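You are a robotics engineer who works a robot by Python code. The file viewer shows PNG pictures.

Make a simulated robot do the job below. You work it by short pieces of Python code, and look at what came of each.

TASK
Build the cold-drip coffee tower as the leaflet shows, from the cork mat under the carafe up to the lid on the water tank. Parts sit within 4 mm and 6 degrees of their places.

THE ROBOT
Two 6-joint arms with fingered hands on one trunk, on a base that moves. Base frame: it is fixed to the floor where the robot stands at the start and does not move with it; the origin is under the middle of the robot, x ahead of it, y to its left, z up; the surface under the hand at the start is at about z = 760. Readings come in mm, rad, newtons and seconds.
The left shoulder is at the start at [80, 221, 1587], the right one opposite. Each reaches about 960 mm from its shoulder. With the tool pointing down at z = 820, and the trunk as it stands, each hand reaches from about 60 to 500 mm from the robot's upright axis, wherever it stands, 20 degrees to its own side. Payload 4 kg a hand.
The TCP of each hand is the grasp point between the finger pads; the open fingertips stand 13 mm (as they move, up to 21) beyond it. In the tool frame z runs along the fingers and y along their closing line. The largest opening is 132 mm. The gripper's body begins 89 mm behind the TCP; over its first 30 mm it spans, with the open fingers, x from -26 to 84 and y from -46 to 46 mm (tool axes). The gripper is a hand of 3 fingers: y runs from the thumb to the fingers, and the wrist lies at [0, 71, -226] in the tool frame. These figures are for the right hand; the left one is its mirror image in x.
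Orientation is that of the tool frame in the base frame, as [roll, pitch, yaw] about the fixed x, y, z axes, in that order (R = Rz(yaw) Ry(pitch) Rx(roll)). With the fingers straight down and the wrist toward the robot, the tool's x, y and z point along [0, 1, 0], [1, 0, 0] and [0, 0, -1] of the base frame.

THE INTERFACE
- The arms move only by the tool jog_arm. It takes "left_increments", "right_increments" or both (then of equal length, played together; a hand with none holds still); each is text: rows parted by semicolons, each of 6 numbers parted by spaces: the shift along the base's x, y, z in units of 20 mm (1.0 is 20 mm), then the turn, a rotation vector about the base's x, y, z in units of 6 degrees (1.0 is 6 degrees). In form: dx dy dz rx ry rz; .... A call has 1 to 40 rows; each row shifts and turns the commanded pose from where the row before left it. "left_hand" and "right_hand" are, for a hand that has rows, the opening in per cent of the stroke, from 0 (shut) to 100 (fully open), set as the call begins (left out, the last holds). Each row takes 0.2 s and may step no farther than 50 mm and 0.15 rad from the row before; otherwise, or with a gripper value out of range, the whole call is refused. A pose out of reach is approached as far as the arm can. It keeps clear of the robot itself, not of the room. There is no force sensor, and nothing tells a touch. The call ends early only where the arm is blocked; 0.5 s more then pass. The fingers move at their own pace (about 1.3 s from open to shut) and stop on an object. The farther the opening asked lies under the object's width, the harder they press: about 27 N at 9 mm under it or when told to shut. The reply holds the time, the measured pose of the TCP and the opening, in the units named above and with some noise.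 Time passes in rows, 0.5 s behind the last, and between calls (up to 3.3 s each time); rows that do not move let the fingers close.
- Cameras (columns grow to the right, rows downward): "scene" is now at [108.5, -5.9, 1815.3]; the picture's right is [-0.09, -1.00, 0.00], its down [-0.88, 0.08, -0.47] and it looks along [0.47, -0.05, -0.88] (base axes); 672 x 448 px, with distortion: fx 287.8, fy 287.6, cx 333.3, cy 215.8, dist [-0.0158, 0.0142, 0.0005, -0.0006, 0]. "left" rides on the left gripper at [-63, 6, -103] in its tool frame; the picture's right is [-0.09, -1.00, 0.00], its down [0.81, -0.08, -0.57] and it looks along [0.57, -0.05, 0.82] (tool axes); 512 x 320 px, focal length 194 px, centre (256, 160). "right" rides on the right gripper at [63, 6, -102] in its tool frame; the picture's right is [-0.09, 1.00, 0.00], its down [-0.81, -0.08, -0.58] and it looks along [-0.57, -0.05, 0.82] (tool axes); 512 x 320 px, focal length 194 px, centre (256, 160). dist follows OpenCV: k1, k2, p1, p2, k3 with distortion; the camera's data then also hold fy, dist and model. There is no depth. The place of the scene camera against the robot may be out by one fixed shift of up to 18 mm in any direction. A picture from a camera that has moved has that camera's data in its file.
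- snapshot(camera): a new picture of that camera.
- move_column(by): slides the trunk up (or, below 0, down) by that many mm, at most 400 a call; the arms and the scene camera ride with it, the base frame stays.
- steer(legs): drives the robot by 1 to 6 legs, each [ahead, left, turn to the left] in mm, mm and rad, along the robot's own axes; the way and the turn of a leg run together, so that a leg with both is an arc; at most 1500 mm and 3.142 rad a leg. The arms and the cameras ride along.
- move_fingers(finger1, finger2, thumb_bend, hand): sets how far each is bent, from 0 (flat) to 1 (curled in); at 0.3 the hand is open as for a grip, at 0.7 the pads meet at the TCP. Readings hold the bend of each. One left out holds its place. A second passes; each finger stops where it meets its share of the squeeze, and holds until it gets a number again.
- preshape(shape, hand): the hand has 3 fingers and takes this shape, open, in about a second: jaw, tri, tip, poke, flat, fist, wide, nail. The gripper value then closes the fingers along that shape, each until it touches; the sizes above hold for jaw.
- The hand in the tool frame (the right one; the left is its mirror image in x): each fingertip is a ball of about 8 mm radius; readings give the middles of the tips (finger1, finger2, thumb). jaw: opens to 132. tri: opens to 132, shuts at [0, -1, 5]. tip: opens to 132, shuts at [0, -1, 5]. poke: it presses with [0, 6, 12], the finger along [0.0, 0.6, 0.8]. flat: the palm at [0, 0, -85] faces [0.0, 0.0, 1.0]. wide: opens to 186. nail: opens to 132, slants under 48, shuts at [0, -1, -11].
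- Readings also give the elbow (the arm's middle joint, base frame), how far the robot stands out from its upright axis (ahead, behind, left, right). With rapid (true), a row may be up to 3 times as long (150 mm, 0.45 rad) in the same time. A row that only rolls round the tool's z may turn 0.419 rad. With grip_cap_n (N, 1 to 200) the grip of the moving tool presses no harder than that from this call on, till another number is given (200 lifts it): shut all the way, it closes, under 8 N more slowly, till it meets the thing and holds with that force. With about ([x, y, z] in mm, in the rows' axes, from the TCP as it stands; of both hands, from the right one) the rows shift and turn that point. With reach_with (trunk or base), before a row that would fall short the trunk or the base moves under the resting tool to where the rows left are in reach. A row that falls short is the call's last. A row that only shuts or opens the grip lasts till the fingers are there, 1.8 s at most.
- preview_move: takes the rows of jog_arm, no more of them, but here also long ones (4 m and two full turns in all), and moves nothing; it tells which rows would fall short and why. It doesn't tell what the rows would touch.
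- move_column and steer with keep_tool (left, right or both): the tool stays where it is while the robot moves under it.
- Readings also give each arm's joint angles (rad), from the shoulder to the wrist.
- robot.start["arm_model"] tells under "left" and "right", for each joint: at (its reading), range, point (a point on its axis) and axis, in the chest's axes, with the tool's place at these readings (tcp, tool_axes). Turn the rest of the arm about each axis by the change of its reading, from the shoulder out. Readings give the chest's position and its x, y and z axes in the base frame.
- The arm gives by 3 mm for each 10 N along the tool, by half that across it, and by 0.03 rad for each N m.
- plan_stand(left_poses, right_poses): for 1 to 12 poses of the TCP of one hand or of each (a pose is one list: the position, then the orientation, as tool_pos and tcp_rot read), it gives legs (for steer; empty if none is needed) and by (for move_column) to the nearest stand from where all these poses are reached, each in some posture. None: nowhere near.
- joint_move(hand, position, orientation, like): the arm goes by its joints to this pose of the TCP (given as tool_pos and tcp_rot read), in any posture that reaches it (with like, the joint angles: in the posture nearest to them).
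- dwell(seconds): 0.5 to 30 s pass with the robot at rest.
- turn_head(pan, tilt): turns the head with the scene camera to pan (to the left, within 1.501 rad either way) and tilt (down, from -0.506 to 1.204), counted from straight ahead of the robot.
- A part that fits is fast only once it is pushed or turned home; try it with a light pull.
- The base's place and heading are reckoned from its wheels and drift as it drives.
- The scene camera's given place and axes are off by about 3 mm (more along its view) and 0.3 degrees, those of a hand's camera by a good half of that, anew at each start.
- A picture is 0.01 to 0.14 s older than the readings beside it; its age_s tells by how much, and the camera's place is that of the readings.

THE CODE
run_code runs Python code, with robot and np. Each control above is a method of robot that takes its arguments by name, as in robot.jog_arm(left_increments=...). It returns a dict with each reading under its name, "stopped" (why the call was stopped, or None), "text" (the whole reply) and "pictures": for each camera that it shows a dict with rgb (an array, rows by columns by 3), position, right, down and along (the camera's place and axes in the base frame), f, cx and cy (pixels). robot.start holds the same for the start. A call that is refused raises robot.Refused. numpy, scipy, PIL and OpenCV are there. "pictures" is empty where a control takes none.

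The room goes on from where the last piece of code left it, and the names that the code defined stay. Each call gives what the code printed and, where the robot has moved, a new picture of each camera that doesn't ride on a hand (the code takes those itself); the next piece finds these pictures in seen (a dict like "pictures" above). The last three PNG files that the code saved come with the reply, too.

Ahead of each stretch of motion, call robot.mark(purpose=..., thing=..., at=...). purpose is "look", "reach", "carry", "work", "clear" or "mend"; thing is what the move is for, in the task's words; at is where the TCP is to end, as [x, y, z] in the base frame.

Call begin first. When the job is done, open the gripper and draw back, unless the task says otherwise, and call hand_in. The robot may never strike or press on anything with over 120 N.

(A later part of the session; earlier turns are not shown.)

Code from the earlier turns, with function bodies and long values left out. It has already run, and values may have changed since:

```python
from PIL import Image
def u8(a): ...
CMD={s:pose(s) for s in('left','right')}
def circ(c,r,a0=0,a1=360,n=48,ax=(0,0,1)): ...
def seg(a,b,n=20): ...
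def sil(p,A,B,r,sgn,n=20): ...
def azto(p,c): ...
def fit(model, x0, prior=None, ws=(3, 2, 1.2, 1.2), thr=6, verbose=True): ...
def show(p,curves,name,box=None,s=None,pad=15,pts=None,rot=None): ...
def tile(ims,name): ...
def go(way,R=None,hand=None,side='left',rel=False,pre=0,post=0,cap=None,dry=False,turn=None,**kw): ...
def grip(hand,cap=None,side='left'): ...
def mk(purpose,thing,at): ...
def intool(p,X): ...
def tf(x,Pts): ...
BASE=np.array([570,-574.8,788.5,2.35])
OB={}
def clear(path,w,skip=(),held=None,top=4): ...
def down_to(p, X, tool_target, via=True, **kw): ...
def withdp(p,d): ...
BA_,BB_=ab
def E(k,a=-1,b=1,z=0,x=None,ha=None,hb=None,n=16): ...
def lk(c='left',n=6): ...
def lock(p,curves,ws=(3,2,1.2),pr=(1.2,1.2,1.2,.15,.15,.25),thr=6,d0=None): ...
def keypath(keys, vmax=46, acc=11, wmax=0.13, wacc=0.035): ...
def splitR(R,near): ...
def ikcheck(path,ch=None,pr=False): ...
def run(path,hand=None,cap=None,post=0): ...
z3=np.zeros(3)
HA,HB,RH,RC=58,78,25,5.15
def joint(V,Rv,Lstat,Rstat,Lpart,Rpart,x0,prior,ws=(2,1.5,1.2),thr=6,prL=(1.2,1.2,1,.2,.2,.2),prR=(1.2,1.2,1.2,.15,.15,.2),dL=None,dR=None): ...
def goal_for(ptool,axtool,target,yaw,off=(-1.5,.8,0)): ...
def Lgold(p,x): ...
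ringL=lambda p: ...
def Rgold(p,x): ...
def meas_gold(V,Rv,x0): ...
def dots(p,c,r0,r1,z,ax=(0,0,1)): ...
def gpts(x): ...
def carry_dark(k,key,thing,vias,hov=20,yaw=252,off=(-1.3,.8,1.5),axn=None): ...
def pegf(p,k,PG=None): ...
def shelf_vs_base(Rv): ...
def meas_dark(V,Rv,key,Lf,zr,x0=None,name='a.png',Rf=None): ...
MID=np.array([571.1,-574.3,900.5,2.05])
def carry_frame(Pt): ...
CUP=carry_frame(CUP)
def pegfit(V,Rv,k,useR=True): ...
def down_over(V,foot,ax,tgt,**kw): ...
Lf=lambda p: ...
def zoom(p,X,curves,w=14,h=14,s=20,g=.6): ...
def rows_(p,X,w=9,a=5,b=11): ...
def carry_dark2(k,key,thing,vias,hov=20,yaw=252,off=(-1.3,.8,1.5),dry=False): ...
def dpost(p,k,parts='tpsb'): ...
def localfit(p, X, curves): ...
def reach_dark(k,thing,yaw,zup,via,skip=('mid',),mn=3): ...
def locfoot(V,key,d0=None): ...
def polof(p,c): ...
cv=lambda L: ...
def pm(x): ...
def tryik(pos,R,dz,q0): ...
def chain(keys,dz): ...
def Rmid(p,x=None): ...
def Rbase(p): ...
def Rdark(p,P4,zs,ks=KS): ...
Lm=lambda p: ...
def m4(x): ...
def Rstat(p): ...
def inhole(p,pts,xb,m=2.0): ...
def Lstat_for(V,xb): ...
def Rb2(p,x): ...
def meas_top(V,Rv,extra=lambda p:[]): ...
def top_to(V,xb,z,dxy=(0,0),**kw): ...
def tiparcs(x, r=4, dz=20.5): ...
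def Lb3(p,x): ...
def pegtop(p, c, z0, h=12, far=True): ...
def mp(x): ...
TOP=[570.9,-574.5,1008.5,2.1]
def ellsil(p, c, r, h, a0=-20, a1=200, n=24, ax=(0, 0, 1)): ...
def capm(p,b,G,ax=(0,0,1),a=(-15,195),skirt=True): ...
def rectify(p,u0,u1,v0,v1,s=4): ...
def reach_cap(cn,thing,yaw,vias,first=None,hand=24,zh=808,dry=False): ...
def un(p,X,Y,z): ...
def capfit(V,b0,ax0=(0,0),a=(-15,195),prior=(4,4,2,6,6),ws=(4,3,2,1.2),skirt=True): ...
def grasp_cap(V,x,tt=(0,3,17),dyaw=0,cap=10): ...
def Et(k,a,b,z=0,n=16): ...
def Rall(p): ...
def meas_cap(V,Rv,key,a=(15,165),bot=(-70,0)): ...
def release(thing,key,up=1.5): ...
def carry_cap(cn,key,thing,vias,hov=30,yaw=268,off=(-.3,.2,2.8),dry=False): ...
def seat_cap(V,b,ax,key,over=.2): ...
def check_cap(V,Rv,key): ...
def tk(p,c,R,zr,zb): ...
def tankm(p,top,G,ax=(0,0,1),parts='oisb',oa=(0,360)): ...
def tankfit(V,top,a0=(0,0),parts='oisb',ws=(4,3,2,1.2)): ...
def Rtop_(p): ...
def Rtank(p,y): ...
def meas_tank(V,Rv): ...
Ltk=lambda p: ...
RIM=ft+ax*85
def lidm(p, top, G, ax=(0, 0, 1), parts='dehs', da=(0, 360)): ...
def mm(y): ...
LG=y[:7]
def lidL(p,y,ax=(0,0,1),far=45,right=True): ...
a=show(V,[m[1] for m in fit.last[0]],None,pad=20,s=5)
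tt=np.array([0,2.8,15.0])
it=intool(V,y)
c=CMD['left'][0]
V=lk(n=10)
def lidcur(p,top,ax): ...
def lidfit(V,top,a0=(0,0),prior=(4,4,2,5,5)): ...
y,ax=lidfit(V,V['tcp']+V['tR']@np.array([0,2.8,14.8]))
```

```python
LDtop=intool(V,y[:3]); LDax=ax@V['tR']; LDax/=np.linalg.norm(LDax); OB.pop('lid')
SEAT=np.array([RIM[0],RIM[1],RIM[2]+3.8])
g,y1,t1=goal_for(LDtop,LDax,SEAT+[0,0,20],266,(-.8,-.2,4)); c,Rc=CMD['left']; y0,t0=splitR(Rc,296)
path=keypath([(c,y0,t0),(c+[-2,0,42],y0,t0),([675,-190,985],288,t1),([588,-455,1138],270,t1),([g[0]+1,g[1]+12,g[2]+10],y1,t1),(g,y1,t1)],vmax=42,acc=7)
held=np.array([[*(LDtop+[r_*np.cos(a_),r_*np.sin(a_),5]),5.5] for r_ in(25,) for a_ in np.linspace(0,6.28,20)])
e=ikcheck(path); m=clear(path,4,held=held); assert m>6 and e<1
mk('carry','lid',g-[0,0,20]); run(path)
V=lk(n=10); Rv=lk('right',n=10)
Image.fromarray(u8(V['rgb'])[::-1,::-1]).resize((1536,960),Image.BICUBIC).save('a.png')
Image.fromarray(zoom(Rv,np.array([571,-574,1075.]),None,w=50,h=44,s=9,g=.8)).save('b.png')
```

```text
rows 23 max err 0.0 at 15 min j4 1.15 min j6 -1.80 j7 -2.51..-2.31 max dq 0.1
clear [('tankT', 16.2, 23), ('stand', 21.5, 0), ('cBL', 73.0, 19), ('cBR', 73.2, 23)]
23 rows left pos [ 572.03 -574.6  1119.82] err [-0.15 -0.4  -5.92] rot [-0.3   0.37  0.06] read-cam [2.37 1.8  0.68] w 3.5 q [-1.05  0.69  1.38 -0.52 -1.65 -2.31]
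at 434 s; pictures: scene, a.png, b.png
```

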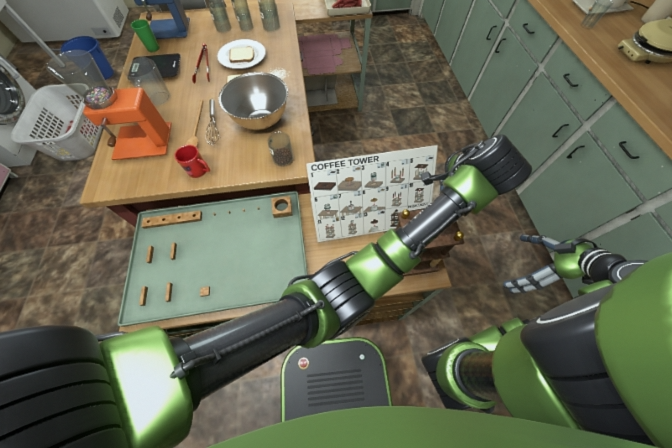

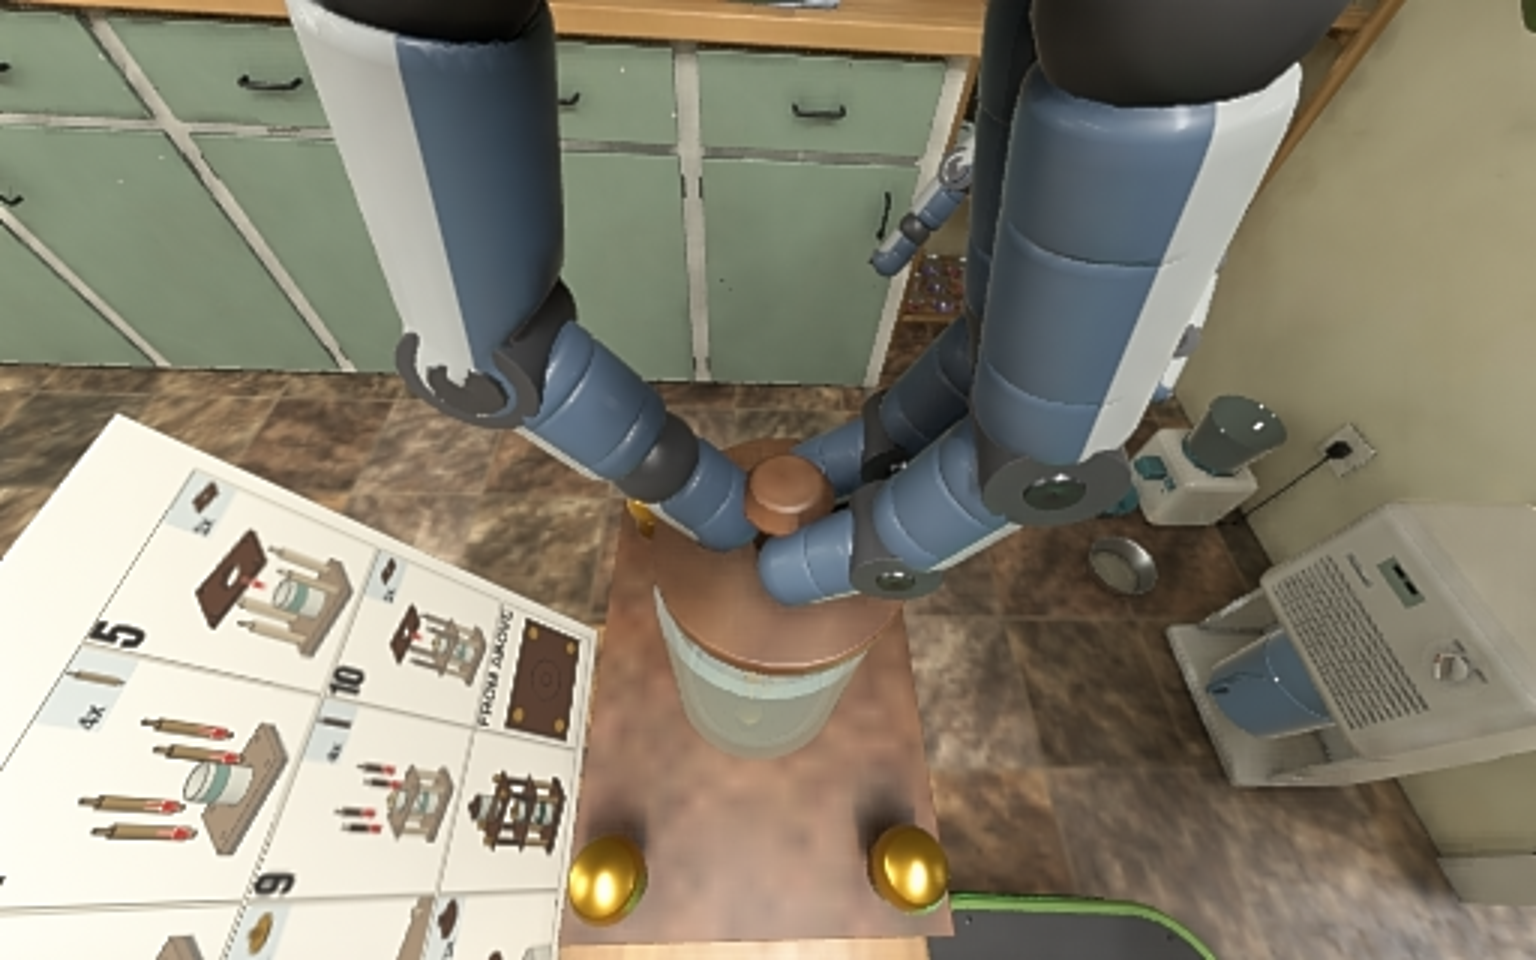

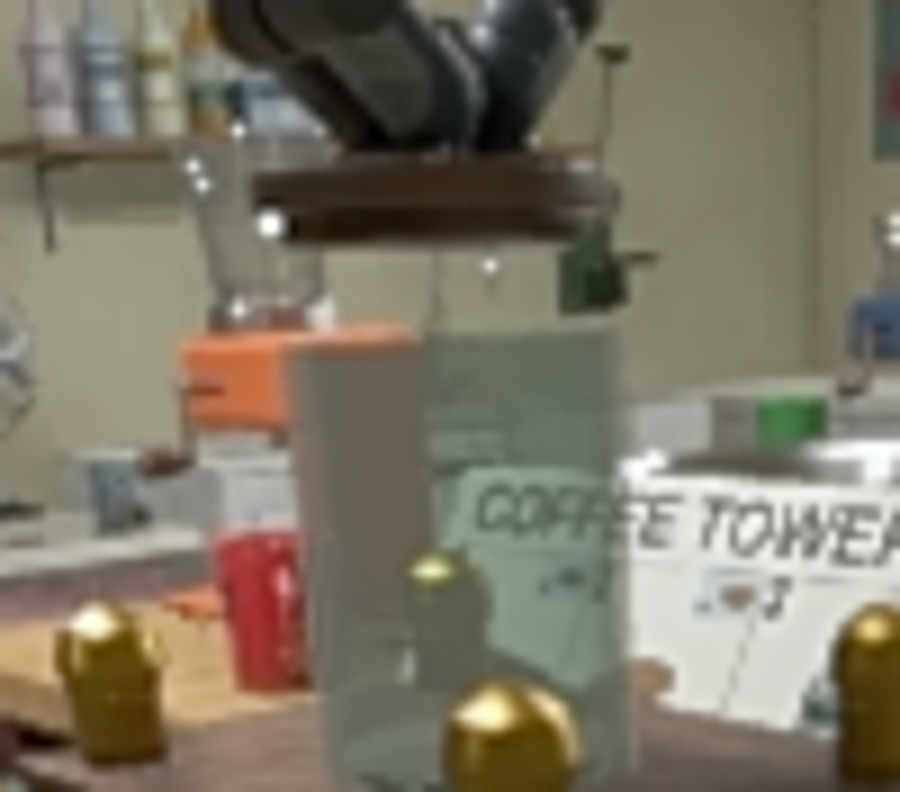

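```python
def Lld(p,rim=True):
    az=azto(p,RIM)
    return [Et('B',-.5,.55,n=18),Et('F',.1,.55,n=14),Et('L',-.9,.9,n=24),circ(RIM-[0,0,73.5],30,az-70,az+70,20)]+([circ(RIM,30,az-65,az+65,24)] if rim else [])+[sil(p,RIM-[0,0,66],RIM-[0,0,30],30,s_,8) for s_ in(-1,1)]
def Rld(p): return Rall(p)+[sil(p,RIM-[0,0,45],RIM-[0,0,6],30,s_,10) for s_ in(-1,1)]
def Rlid(p,y):
    top=y[:3]; ax=np.array([y[3]/100,y[4]/100,1]); az=azto(p,top)
    return [circ(top,30,az-70,az-25,8,ax),circ(top,30,az+35,az+70,6,ax),circ(top-ax*y[5],y[6],az+120,az+240,16,ax),sil(p,top-ax*.8,top-ax*3,30,-1,3),sil(p,top-ax*.8,top-ax*3,30,1,3)]
def meas_lid(V,Rv,rim=True):
    Ls=lambda p:Lld(p,rim)
    lock(V,Ls(V),ws=(3,2,1.2),pr=(2,2,2,.2,.2,.25),thr=4); lock(Rv,Rld(Rv),ws=(2,1.5,1.2),pr=(1.5,1.5,1,.1,.1,.1))
    a0=V['tR']@LDax; y,ax=lidfit(V,V['tcp']+V['tR']@LDtop,a0[:2]/a0[2]*100); print('L only',y[:3]-ax*8-SEAT+[0,0,8])
    Lp=lambda p,y:lidcur(p,y[:3],np.array([y[3]/100,y[4]/100,1]))
    y=joint(V,Rv,Ls,Rld,Lp,Rlid,[*y,10.3,25],[3,3,3,4,4,1.5,.3],ws=(2,1.5,1.2),thr=4,prL=(2,2,2,.2,.2,.25),prR=(1.5,1.5,1,.1,.1,.1),dL=V['dp'],dR=Rv['dp']); ax=np.array([y[3]/100,y[4]/100,1])
    ft=y[:3]-ax*8; print('joint',ft-SEAT+[0,0,8],'lean',np.degrees(y[3:5]/100),'depth',y[5:])
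    tile([show(V,Ls(V)+Lp(V,y),None,s=5),zoom(Rv,RIM+[0,0,8],Rlid(Rv,y)+[circ(RIM,30,n=30)],w=28,h=22,s=16,g=.8)],'a.png')
    return ft,ax,y
ft,ax,y=meas_lid(V,Rv)
```

```text
fit [ 1.37  1.26  0.96  0.07  0.26 -0.21] n 108 of 116 med px 0.26
fit [-1.51 -0.14 -0.7   0.35 -0.1   0.02] n 216 of 238 med px 0.21
fit [ 569.08 -573.67 1107.98    2.29   -0.36] n 58 of 64 med px 0.2
top [ 569.08 -573.67 1107.98] in tool [ 0.55  2.86 12.93] ax tool [  1.66   3.28 -99.96] lean [ 1.31 -0.21]
L only [-1.71  1.04 20.04]
fit [   1.72    1.44    1.27    0.03    0.35   -0.24   -1.63   -0.15   -0.79    0.33   -0.14    0.03  569.12 -573.42 1108.72    3.25   -0.67    9.04   24.99] n 427 of 454 med px 0.2
joint [-1.75  1.32 20.78] lean [ 1.86 -0.38] depth [ 9.04 24.99]
at 434 s; pictures: a.png
```

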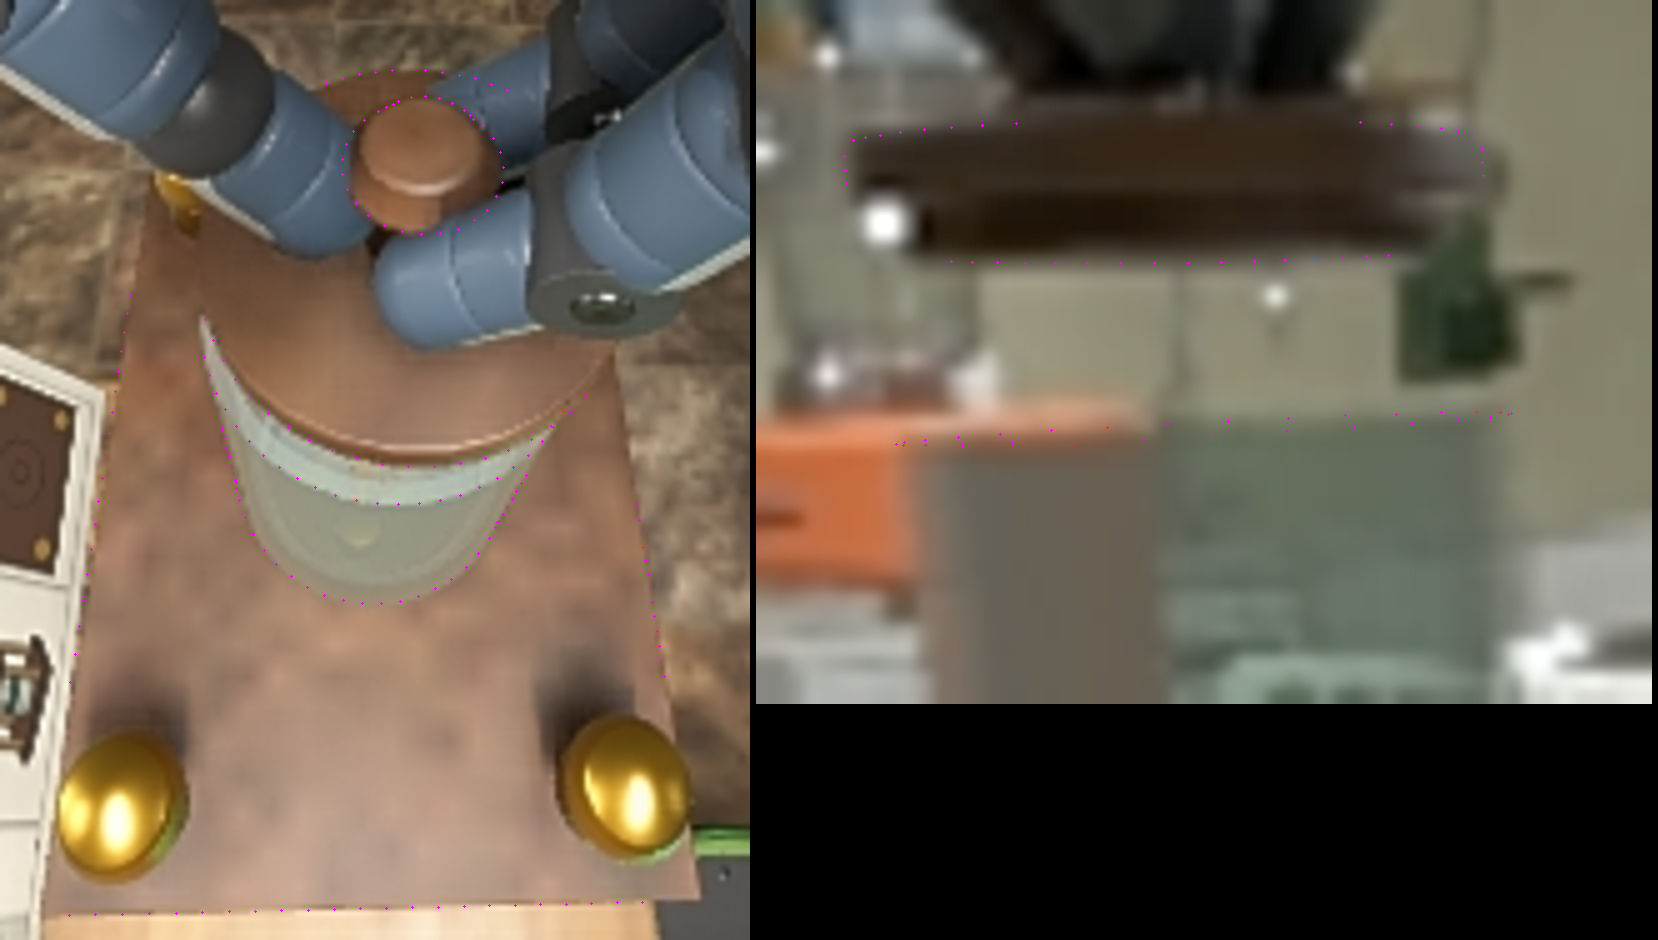

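```python
down_over(V,ft,ax,SEAT+[0,0,9-8])
V=lk(n=10); Rv=lk('right',n=10); ft,ax,y=meas_lid(V,Rv)
```

```text
shift [  1.09  -1.18 -11.66] turn [-0.38 -1.86  0.  ]
4 rows left pos [ 574.57 -576.45 1109.09] err [ 1.3  -1.07 -4.99] rot [ 0.04  0.58 -0.04] read-cam [0.53 1.15 0.91] w 3.2 q [-1.06  0.67  1.38 -0.55 -1.61 -2.29]
fit [-0.64  2.37  0.89 -0.03  0.07 -0.11] n 109 of 116 med px 0.22
fit [-1.41 -0.09 -0.56  0.33 -0.08  0.03] n 218 of 238 med px 0.2
fit [ 570.54 -574.82 1097.04   -1.19    0.62] n 61 of 64 med px 0.21
top [ 570.54 -574.82 1097.04] in tool [ 0.71  2.78 13.06] ax tool [  0.96   3.58 -99.94] lean [-0.68  0.35]
L only [ 0.02 -0.18  9.1 ]
fit [  -0.49    2.54    1.23   -0.08    0.11   -0.17   -1.56   -0.15   -0.74    0.33   -0.13    0.04  570.41 -574.57 1097.8     0.04    0.53   10.44   25.  ] n 431 of 454 med px 0.2
joint [-0.2   0.07  9.86] lean [0.02 0.3 ] depth [10.44 25.  ]
at 435 s; pictures: scene, a.png
```

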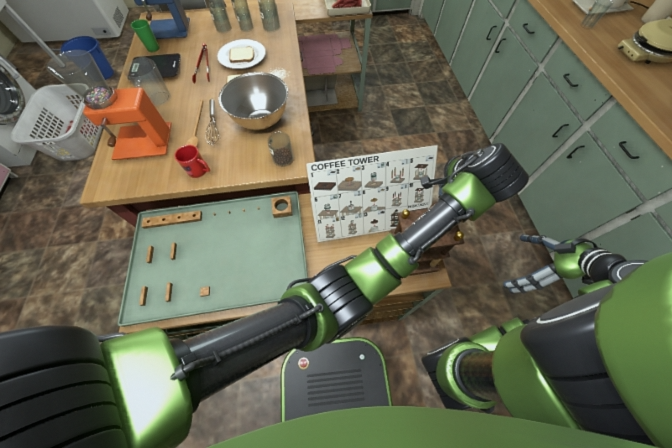

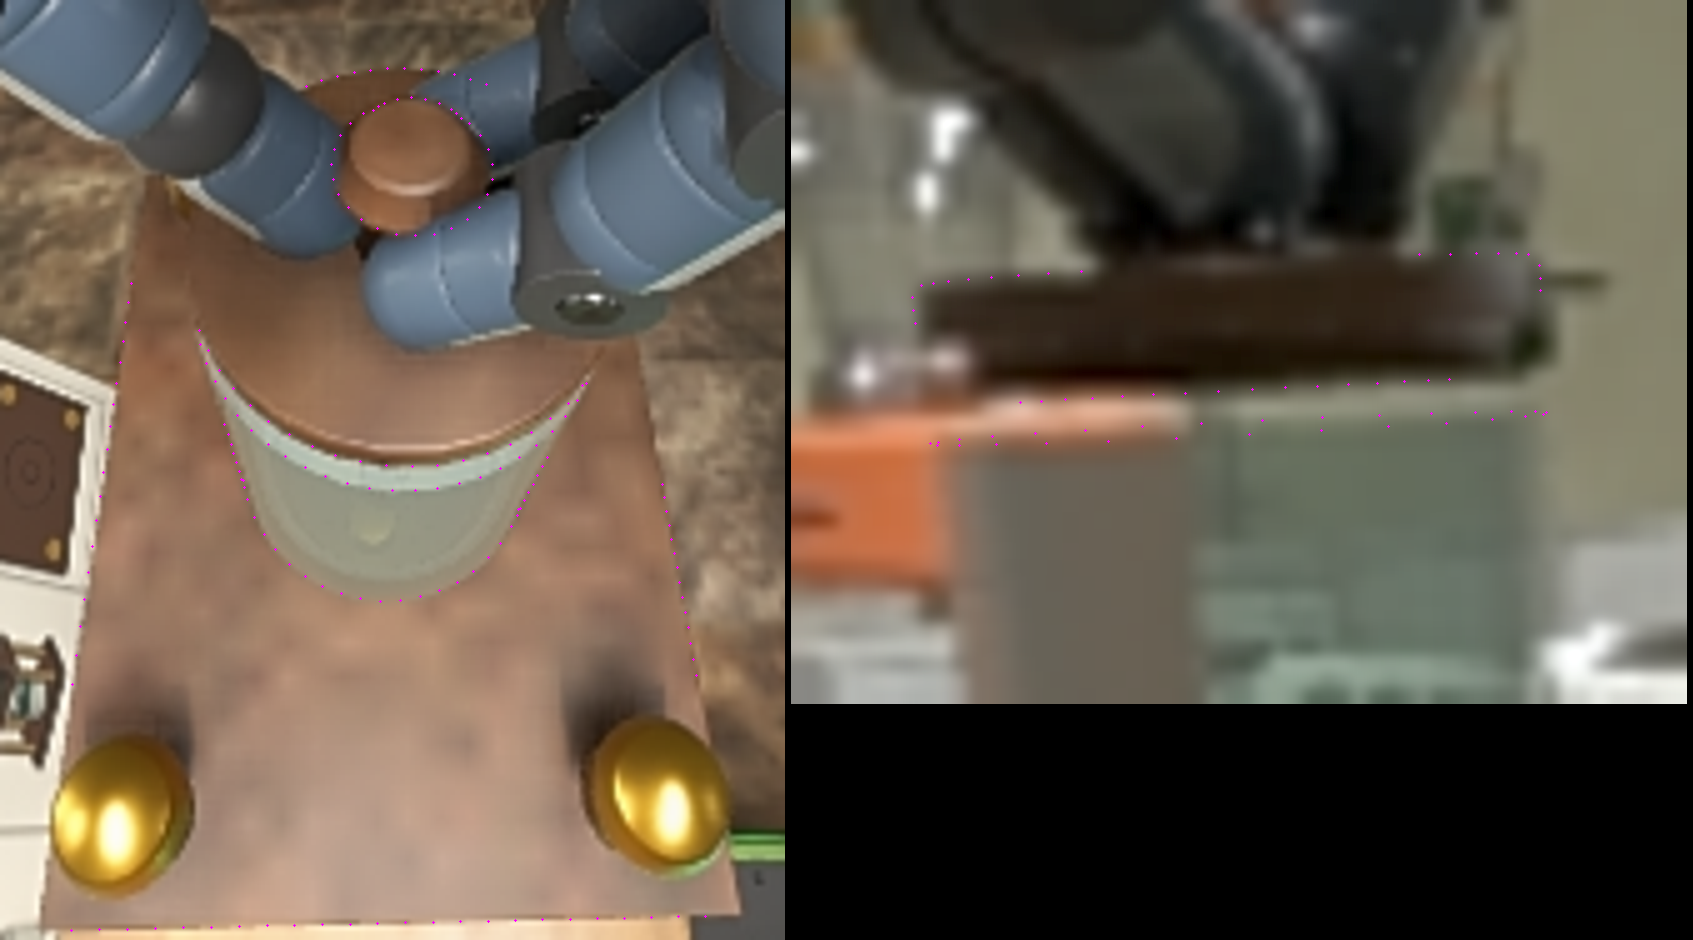

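```python
c=CMD['left'][0]; go([c+[.1,0,-12.5]],rel=True,vmax=3,acc=2)
V=lk(n=10); Rv=lk('right',n=10); ft,ax,y=meas_lid(V,Rv,rim=False)
```

```text
5 rows left pos [ 574.87 -574.64 1101.27] err [ 1.5   0.74 -0.31] rot [-0.12  0.34  0.03] read-cam [ 0.23 -0.16  1.53] w 3.6 q [-1.06  0.66  1.36 -0.55 -1.59 -2.28]
fit [-0.74  4.35  0.24 -1.02 -0.01 -0.53] n 80 of 92 med px 0.24
fit [-1.18  1.08  0.34  0.1  -0.06  0.01] n 217 of 238 med px 0.2
fit [ 570.47 -573.16 1089.36   -3.27    1.98] n 62 of 64 med px 0.28
top [ 570.47 -573.16 1089.36] in tool [ 0.86  2.75 13.39] ax tool [  1.73   5.08 -99.93] lean [-1.87  1.13]
L only [0.12 1.36 1.42]
fit [  -0.19    4.53    0.88   -1.06    0.19   -0.46   -1.25    1.22    0.38    0.07   -0.08   -0.    570.61 -572.95 1090.34   -2.09    2.25   12.74   25.  ] n 398 of 430 med px 0.21
joint [0.17 1.56 2.4 ] lean [-1.2   1.29] depth [12.74 25.  ]
at 436 s; pictures: scene, a.png
```

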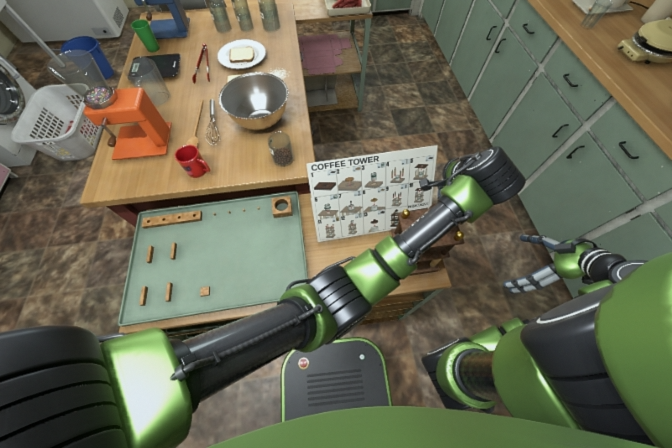

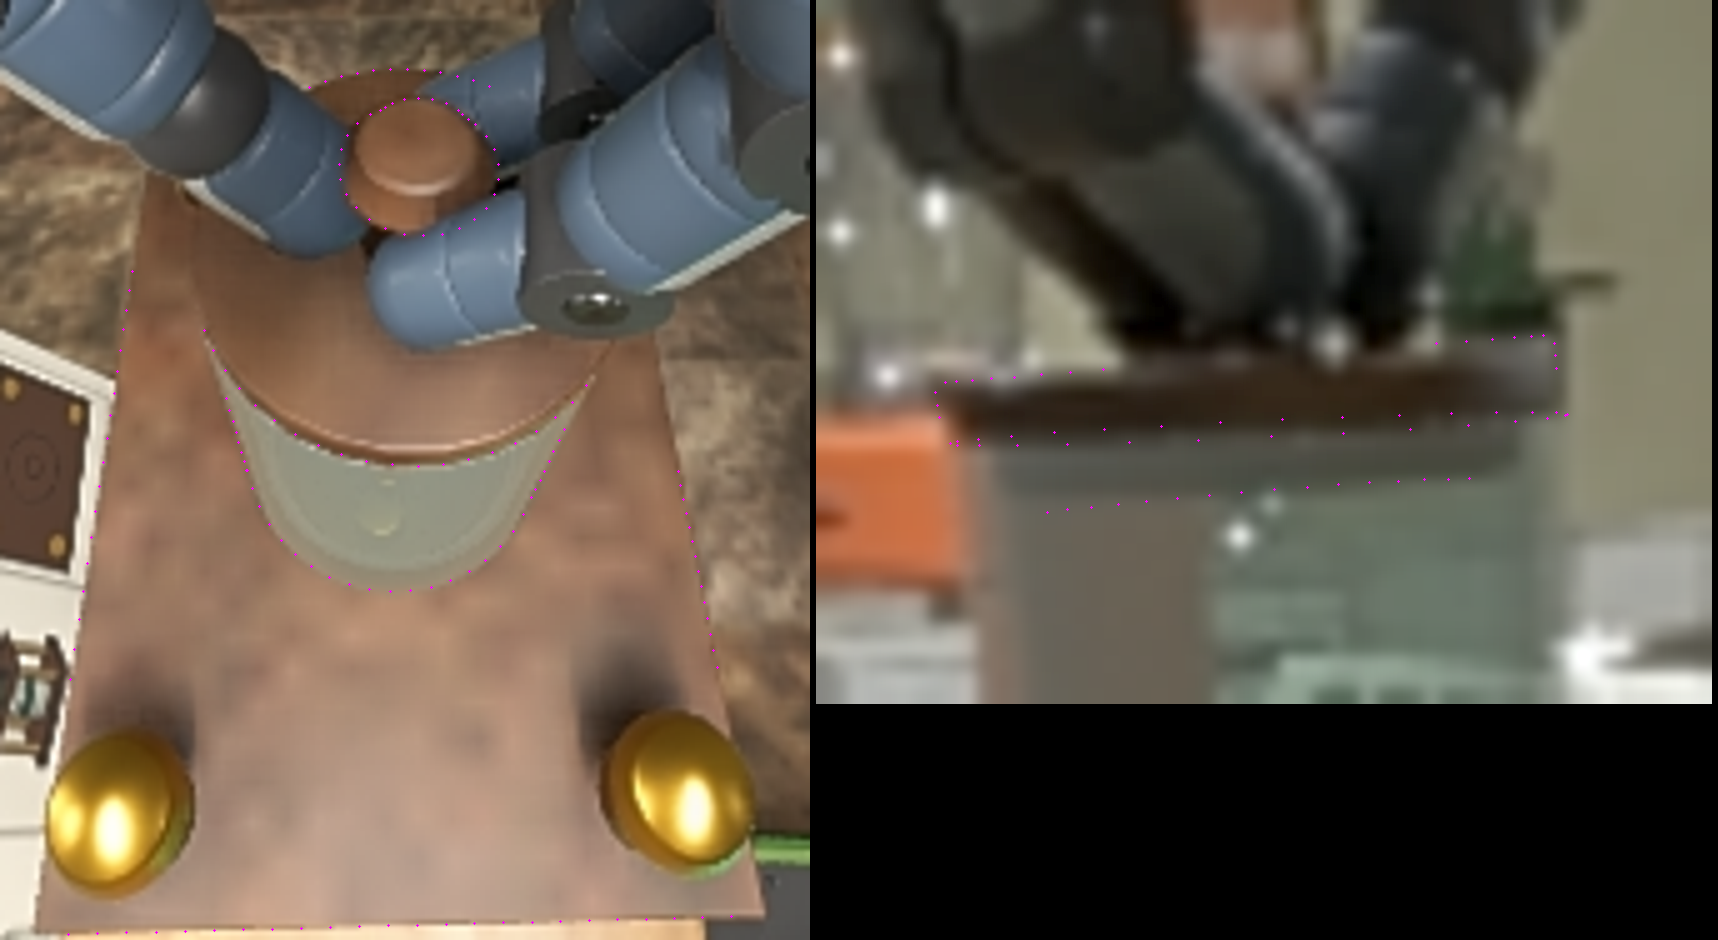

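```python
c,Rc=CMD['left']; mk('clear','lid',c+[0,0,7]); go([c+[0,0,3.8]],rel=True,vmax=3,acc=3)
c,Rc=CMD['left']; run([(c,Rc),(c+[0,0,.8],Rc),(c+[0,0,3.5],Rc)],hand=30)
V=lk(n=10); Rv=lk('right',n=10); LDtop=LDtop+[0,0,2]; ft,ax,y=meas_lid(V,Rv,rim=False)
```

```text
2 rows left pos [ 573.4  -576.57 1101.7 ] err [ 0.04 -1.19 -3.68] rot [0.03 0.31 0.01] read-cam [2.1  1.37 1.1 ] w 3.6 q [-1.06  0.67  1.36 -0.55 -1.59 -2.28]
2 rows left pos [ 574.12 -574.92 1102.37] err [ 0.76  0.46 -6.51] rot [0.06 0.58 0.  ] read-cam [0.38 0.92 1.03] w 39.3 q [-1.06  0.67  1.37 -0.55 -1.6  -2.29]
fit [-0.47  4.22  0.53 -0.8  -0.08 -0.46] n 87 of 92 med px 0.23
fit [-1.48  0.07 -0.35  0.29 -0.08  0.01] n 219 of 238 med px 0.2
fit [ 570.82 -573.39 1089.67   -1.4     1.58] n 62 of 64 med px 0.2
top [ 570.82 -573.39 1089.67] in tool [ 1.07  2.08 14.22] ax tool [  1.31   3.51 -99.95] lean [-0.8   0.91]
L only [0.32 1.17 1.74]
fit [  -0.18    4.31    0.71   -0.83   -0.02   -0.52   -1.83    0.02   -0.56    0.3    -0.15   -0.    570.87 -573.28 1090.08   -0.77    1.67   11.95   25.  ] n 407 of 430 med px 0.21
joint [0.33 1.27 2.14] lean [-0.44  0.96] depth [11.95 25.  ]
at 439 s; pictures: scene, a.png
```

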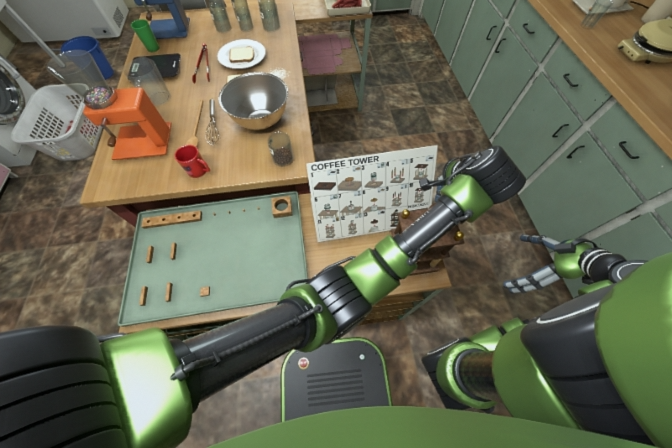

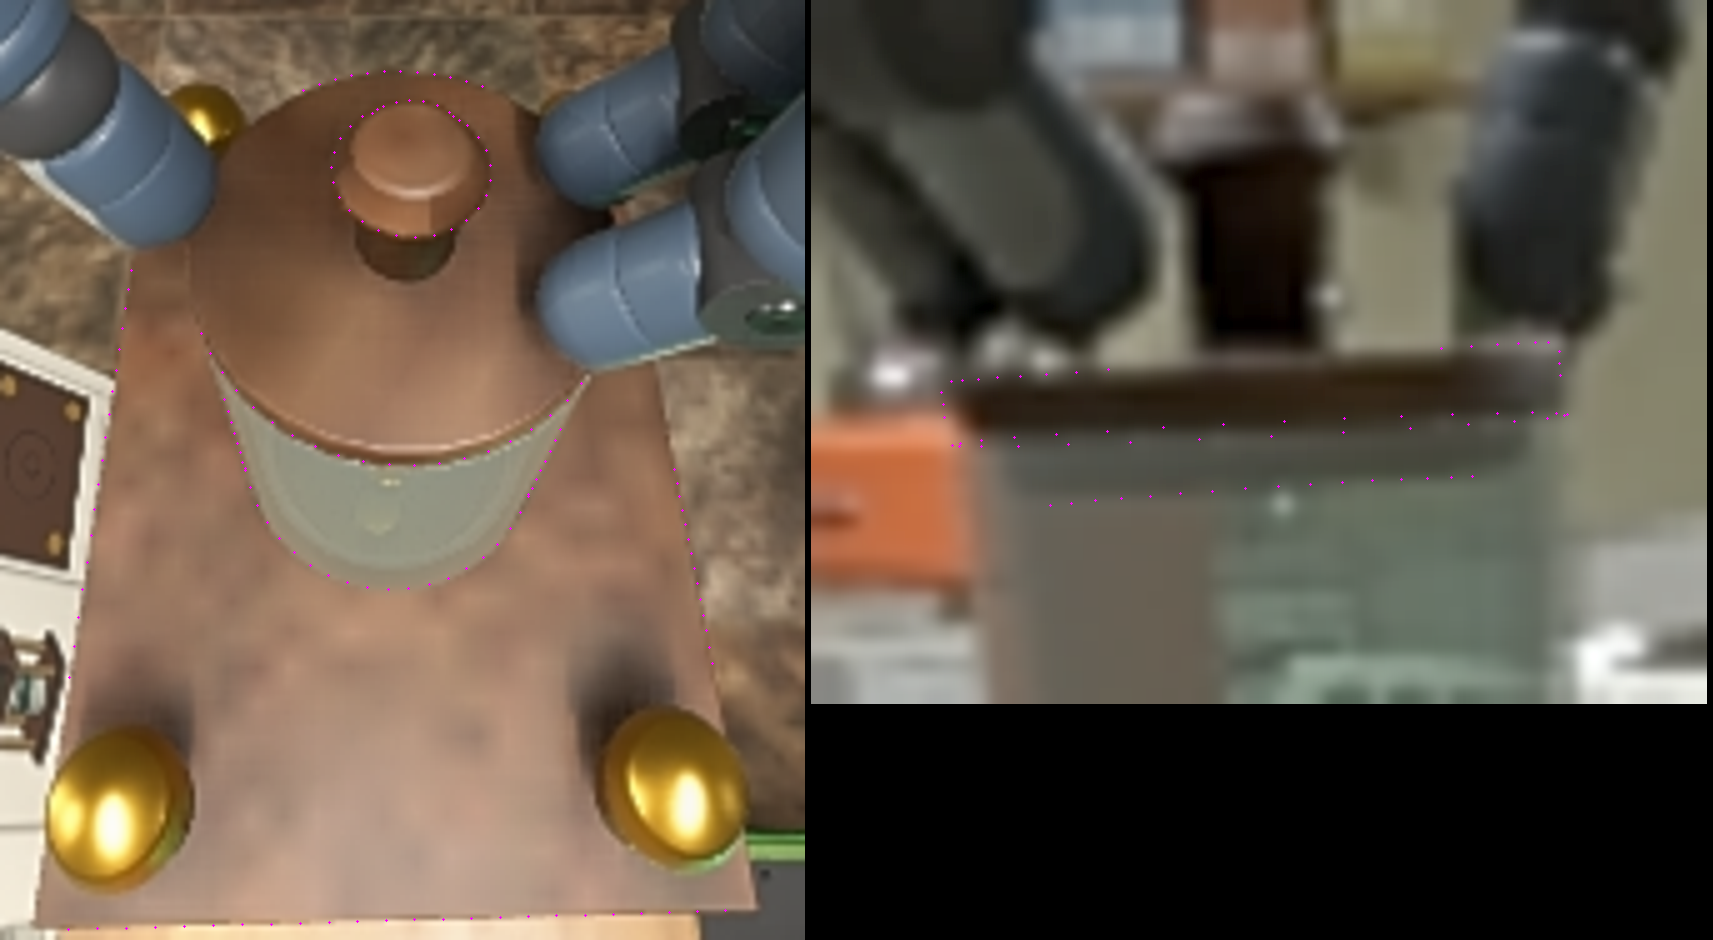

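```python
OB['lidT']=[(RIM[0],RIM[1],30,1084,1090),(RIM[0],RIM[1],10,1084,1112.5)]
c,Rc=CMD['left']; y0,t0=splitR(Rc,266); c1=c+[0,0,36]; gx=np.array([560,-330,1010.])
path=keypath([(c1,y0,t0),([568,-450,1135],268,z3),(gx,272,z3)])
e=ikcheck(path); assert clear(path,132)>8 and e<1
mk('clear','lid',gx); go([c1],rel=True,vmax=20,acc=8); run(path,hand=100)
V=lk(n=10); Rv=lk('right',n=10)
Image.fromarray(u8(V['rgb'])[::-1,::-1]).resize((1536,960),Image.BICUBIC).save('a.png')
Image.fromarray(zoom(Rv,np.array([571,-574,945.]),None,w=70,h=105,s=5,g=.75)).save('b.png')
```

```text
rows 12 max err 0.0 at 8 min j4 1.43 min j6 -1.79 j7 -2.50..-2.34 max dq 0.12
clear [('lidT', 58.3, 0), ('tankT', 62.9, 0), ('cFL', 92.1, 4), ('cBL', 92.2, 4)]
5 rows left pos [ 574.13 -575.66 1139.5 ] err [ 0.76 -0.28 -5.39] rot [ 0.04  0.54 -0.05] read-cam [ 1.27  1.66 -0.4 ] w 38.3 q [-1.06  0.7   1.41 -0.55 -1.67 -2.33]
12 rows left pos [ 561.86 -328.4  1004.36] err [ 1.86  1.6  -5.64] rot [-0.39  0.52 -0.35] read-cam [-0.46 -0.    0.34] w 132.0 q [-0.79  0.06  1.97 -0.48 -1.52 -2.43]
at 443 s; pictures: scene, a.png, b.png
```

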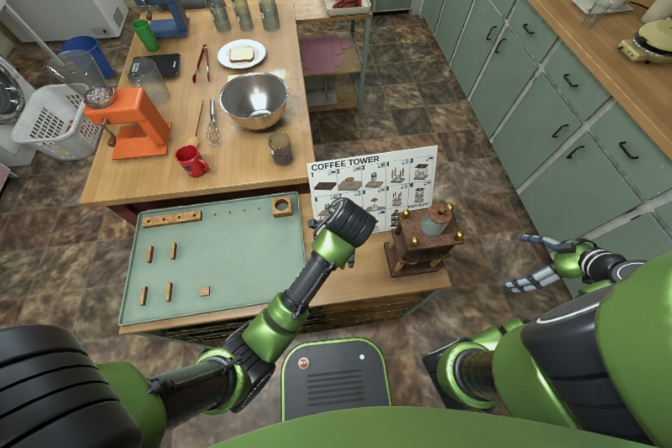

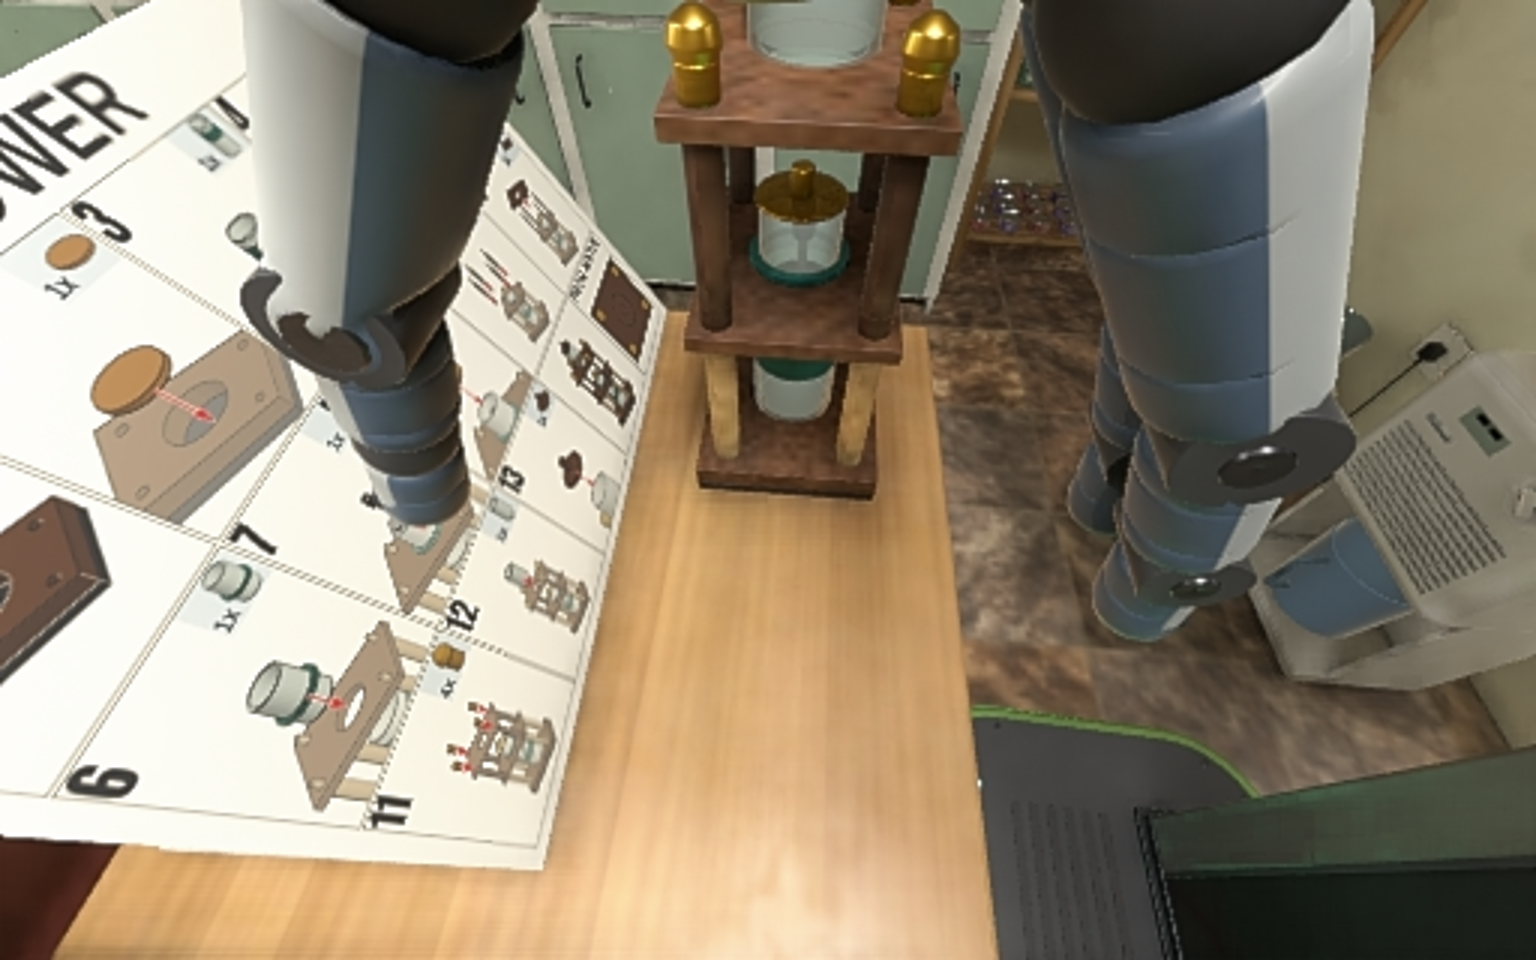

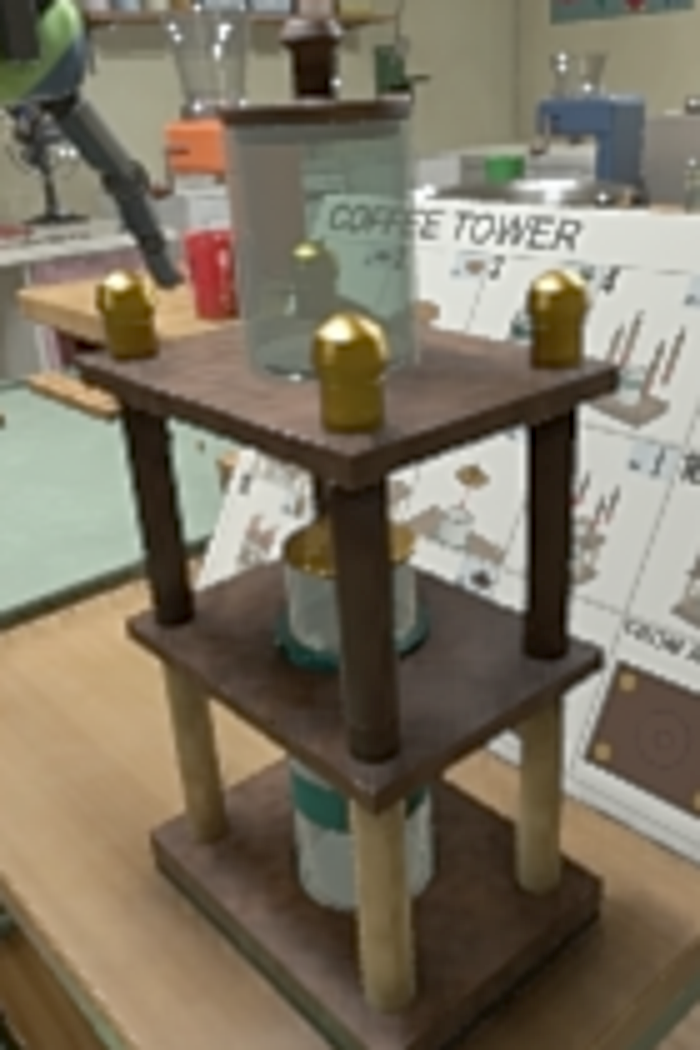

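```python
def bL(x,ha,hb): 
    e=lambda k,a,b,z=0,n=12:E(k,a,b,z=z,x=x,ha=ha,hb=hb,n=n)
    return e
def model(x):
    a=withdp(V,x[:6]); b=withdp(Rv,x[6:12]); M=[*x[12:15],x[15]]; T=[*x[16:19],x[19]]; out=[]
    out+=[(a,c) for c in[E('L',-.9,.9),E('F',.0,.9,n=8),E('B',.0,.9,n=8),tf(BASE,seg([BA_,BB_,-2],[BA_,BB_,-16],5)),tf(BASE,seg([-BA_,BB_,-2],[-BA_,BB_,-16],5))]]+[(b,c) for c in Rbase(b)]
    for X in(M,T):
        e=bL(X,HA,HB); out+=[(a,c) for c in[e('L',-.9,.9),e('L',-.5,.5,-10),e('F',.85,.99,n=3),e('B',.85,.99,n=3),tf(X,seg([HA,HB,-2],[HA,HB,-8],4)),tf(X,seg([-HA,HB,-2],[-HA,HB,-8],4))]]
        out+=[(b,c) for c in[e('R',-.45,.45,-10),e('R',-.5,.55),e('F',-.6,.6),e('B',-.5,-.05,n=6),tf(X,seg([HA,-HB,-2],[HA,-HB,-8],4)),tf(X,seg([-HA,HB,-2],[-HA,HB,-8],4))]]
    t=x[20:22]
    for p in(b,): out+=[(p,sil(p,[t[0],t[1],1040],[t[0],t[1],1078],30,s_,10)) for s_ in(-1,1)]
    out+=[(a,sil(a,[t[0],t[1],1011],[t[0],t[1],1020],30,s_,5)) for s_ in(-1,1)]
    return out
x0=np.r_[np.zeros(12),MID[:4],TOP[:4],RIM[:2]]
x=fit(model,x0,prior=[1.5,1.5,1.5,.2,.2,.2]*2+[3,3,3,1]*2+[3,3],ws=(3,2,1.5,1.2),thr=5)
print('mid',x[12:16]-np.array(BASE[:4]),'top',x[16:20]-np.array(BASE[:4]),'tank',x[20:22]-BASE[:2])
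V['dp']=x[:6]; Rv['dp']=x[6:12]
cs=[circ([*CUP[:2],CUP[2]+1.5],25.4,n=24),circ([BASE[0],BASE[1],BASE[2]],27,n=24)]
tile([zoom(V,np.array([571,-560,975.]),None,w=62,h=62,s=8,g=.9),zoom(V,np.array([571,-560,860.]),cs,w=52,h=62,s=8,g=.9)],'a.png')
```

```text
fit [  -1.05    1.4     2.63   -0.1     0.14    0.02   -0.04   -1.12    3.03    0.13    0.03   -0.05  570.78 -574.93  901.44    2.    570.91 -574.82 1009.96    2.22  571.1  -574.07] n 277 of 290 med px 0.19
mid [  0.78  -0.13 112.94  -0.35] top [  0.91  -0.02 221.46  -0.13] tank [1.1  0.73]
at 443 s; pictures: a.png
```

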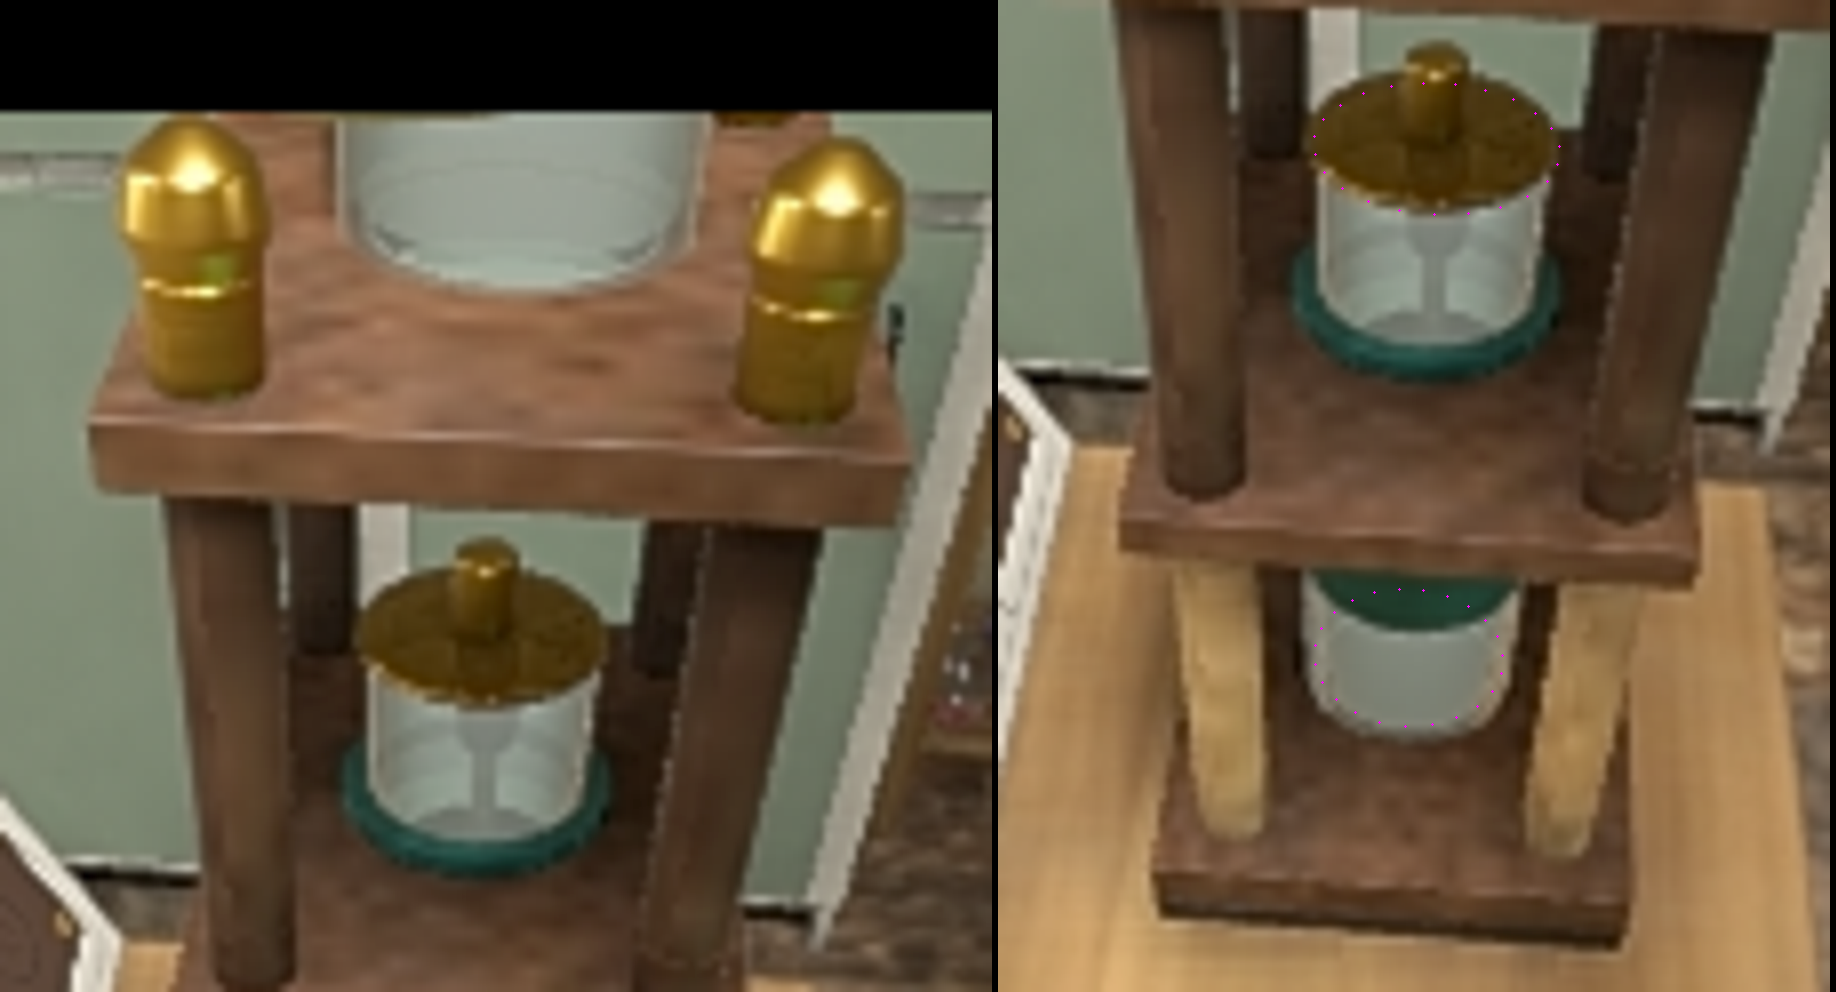

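Request:
hand_in()

```text
Handed in.
```

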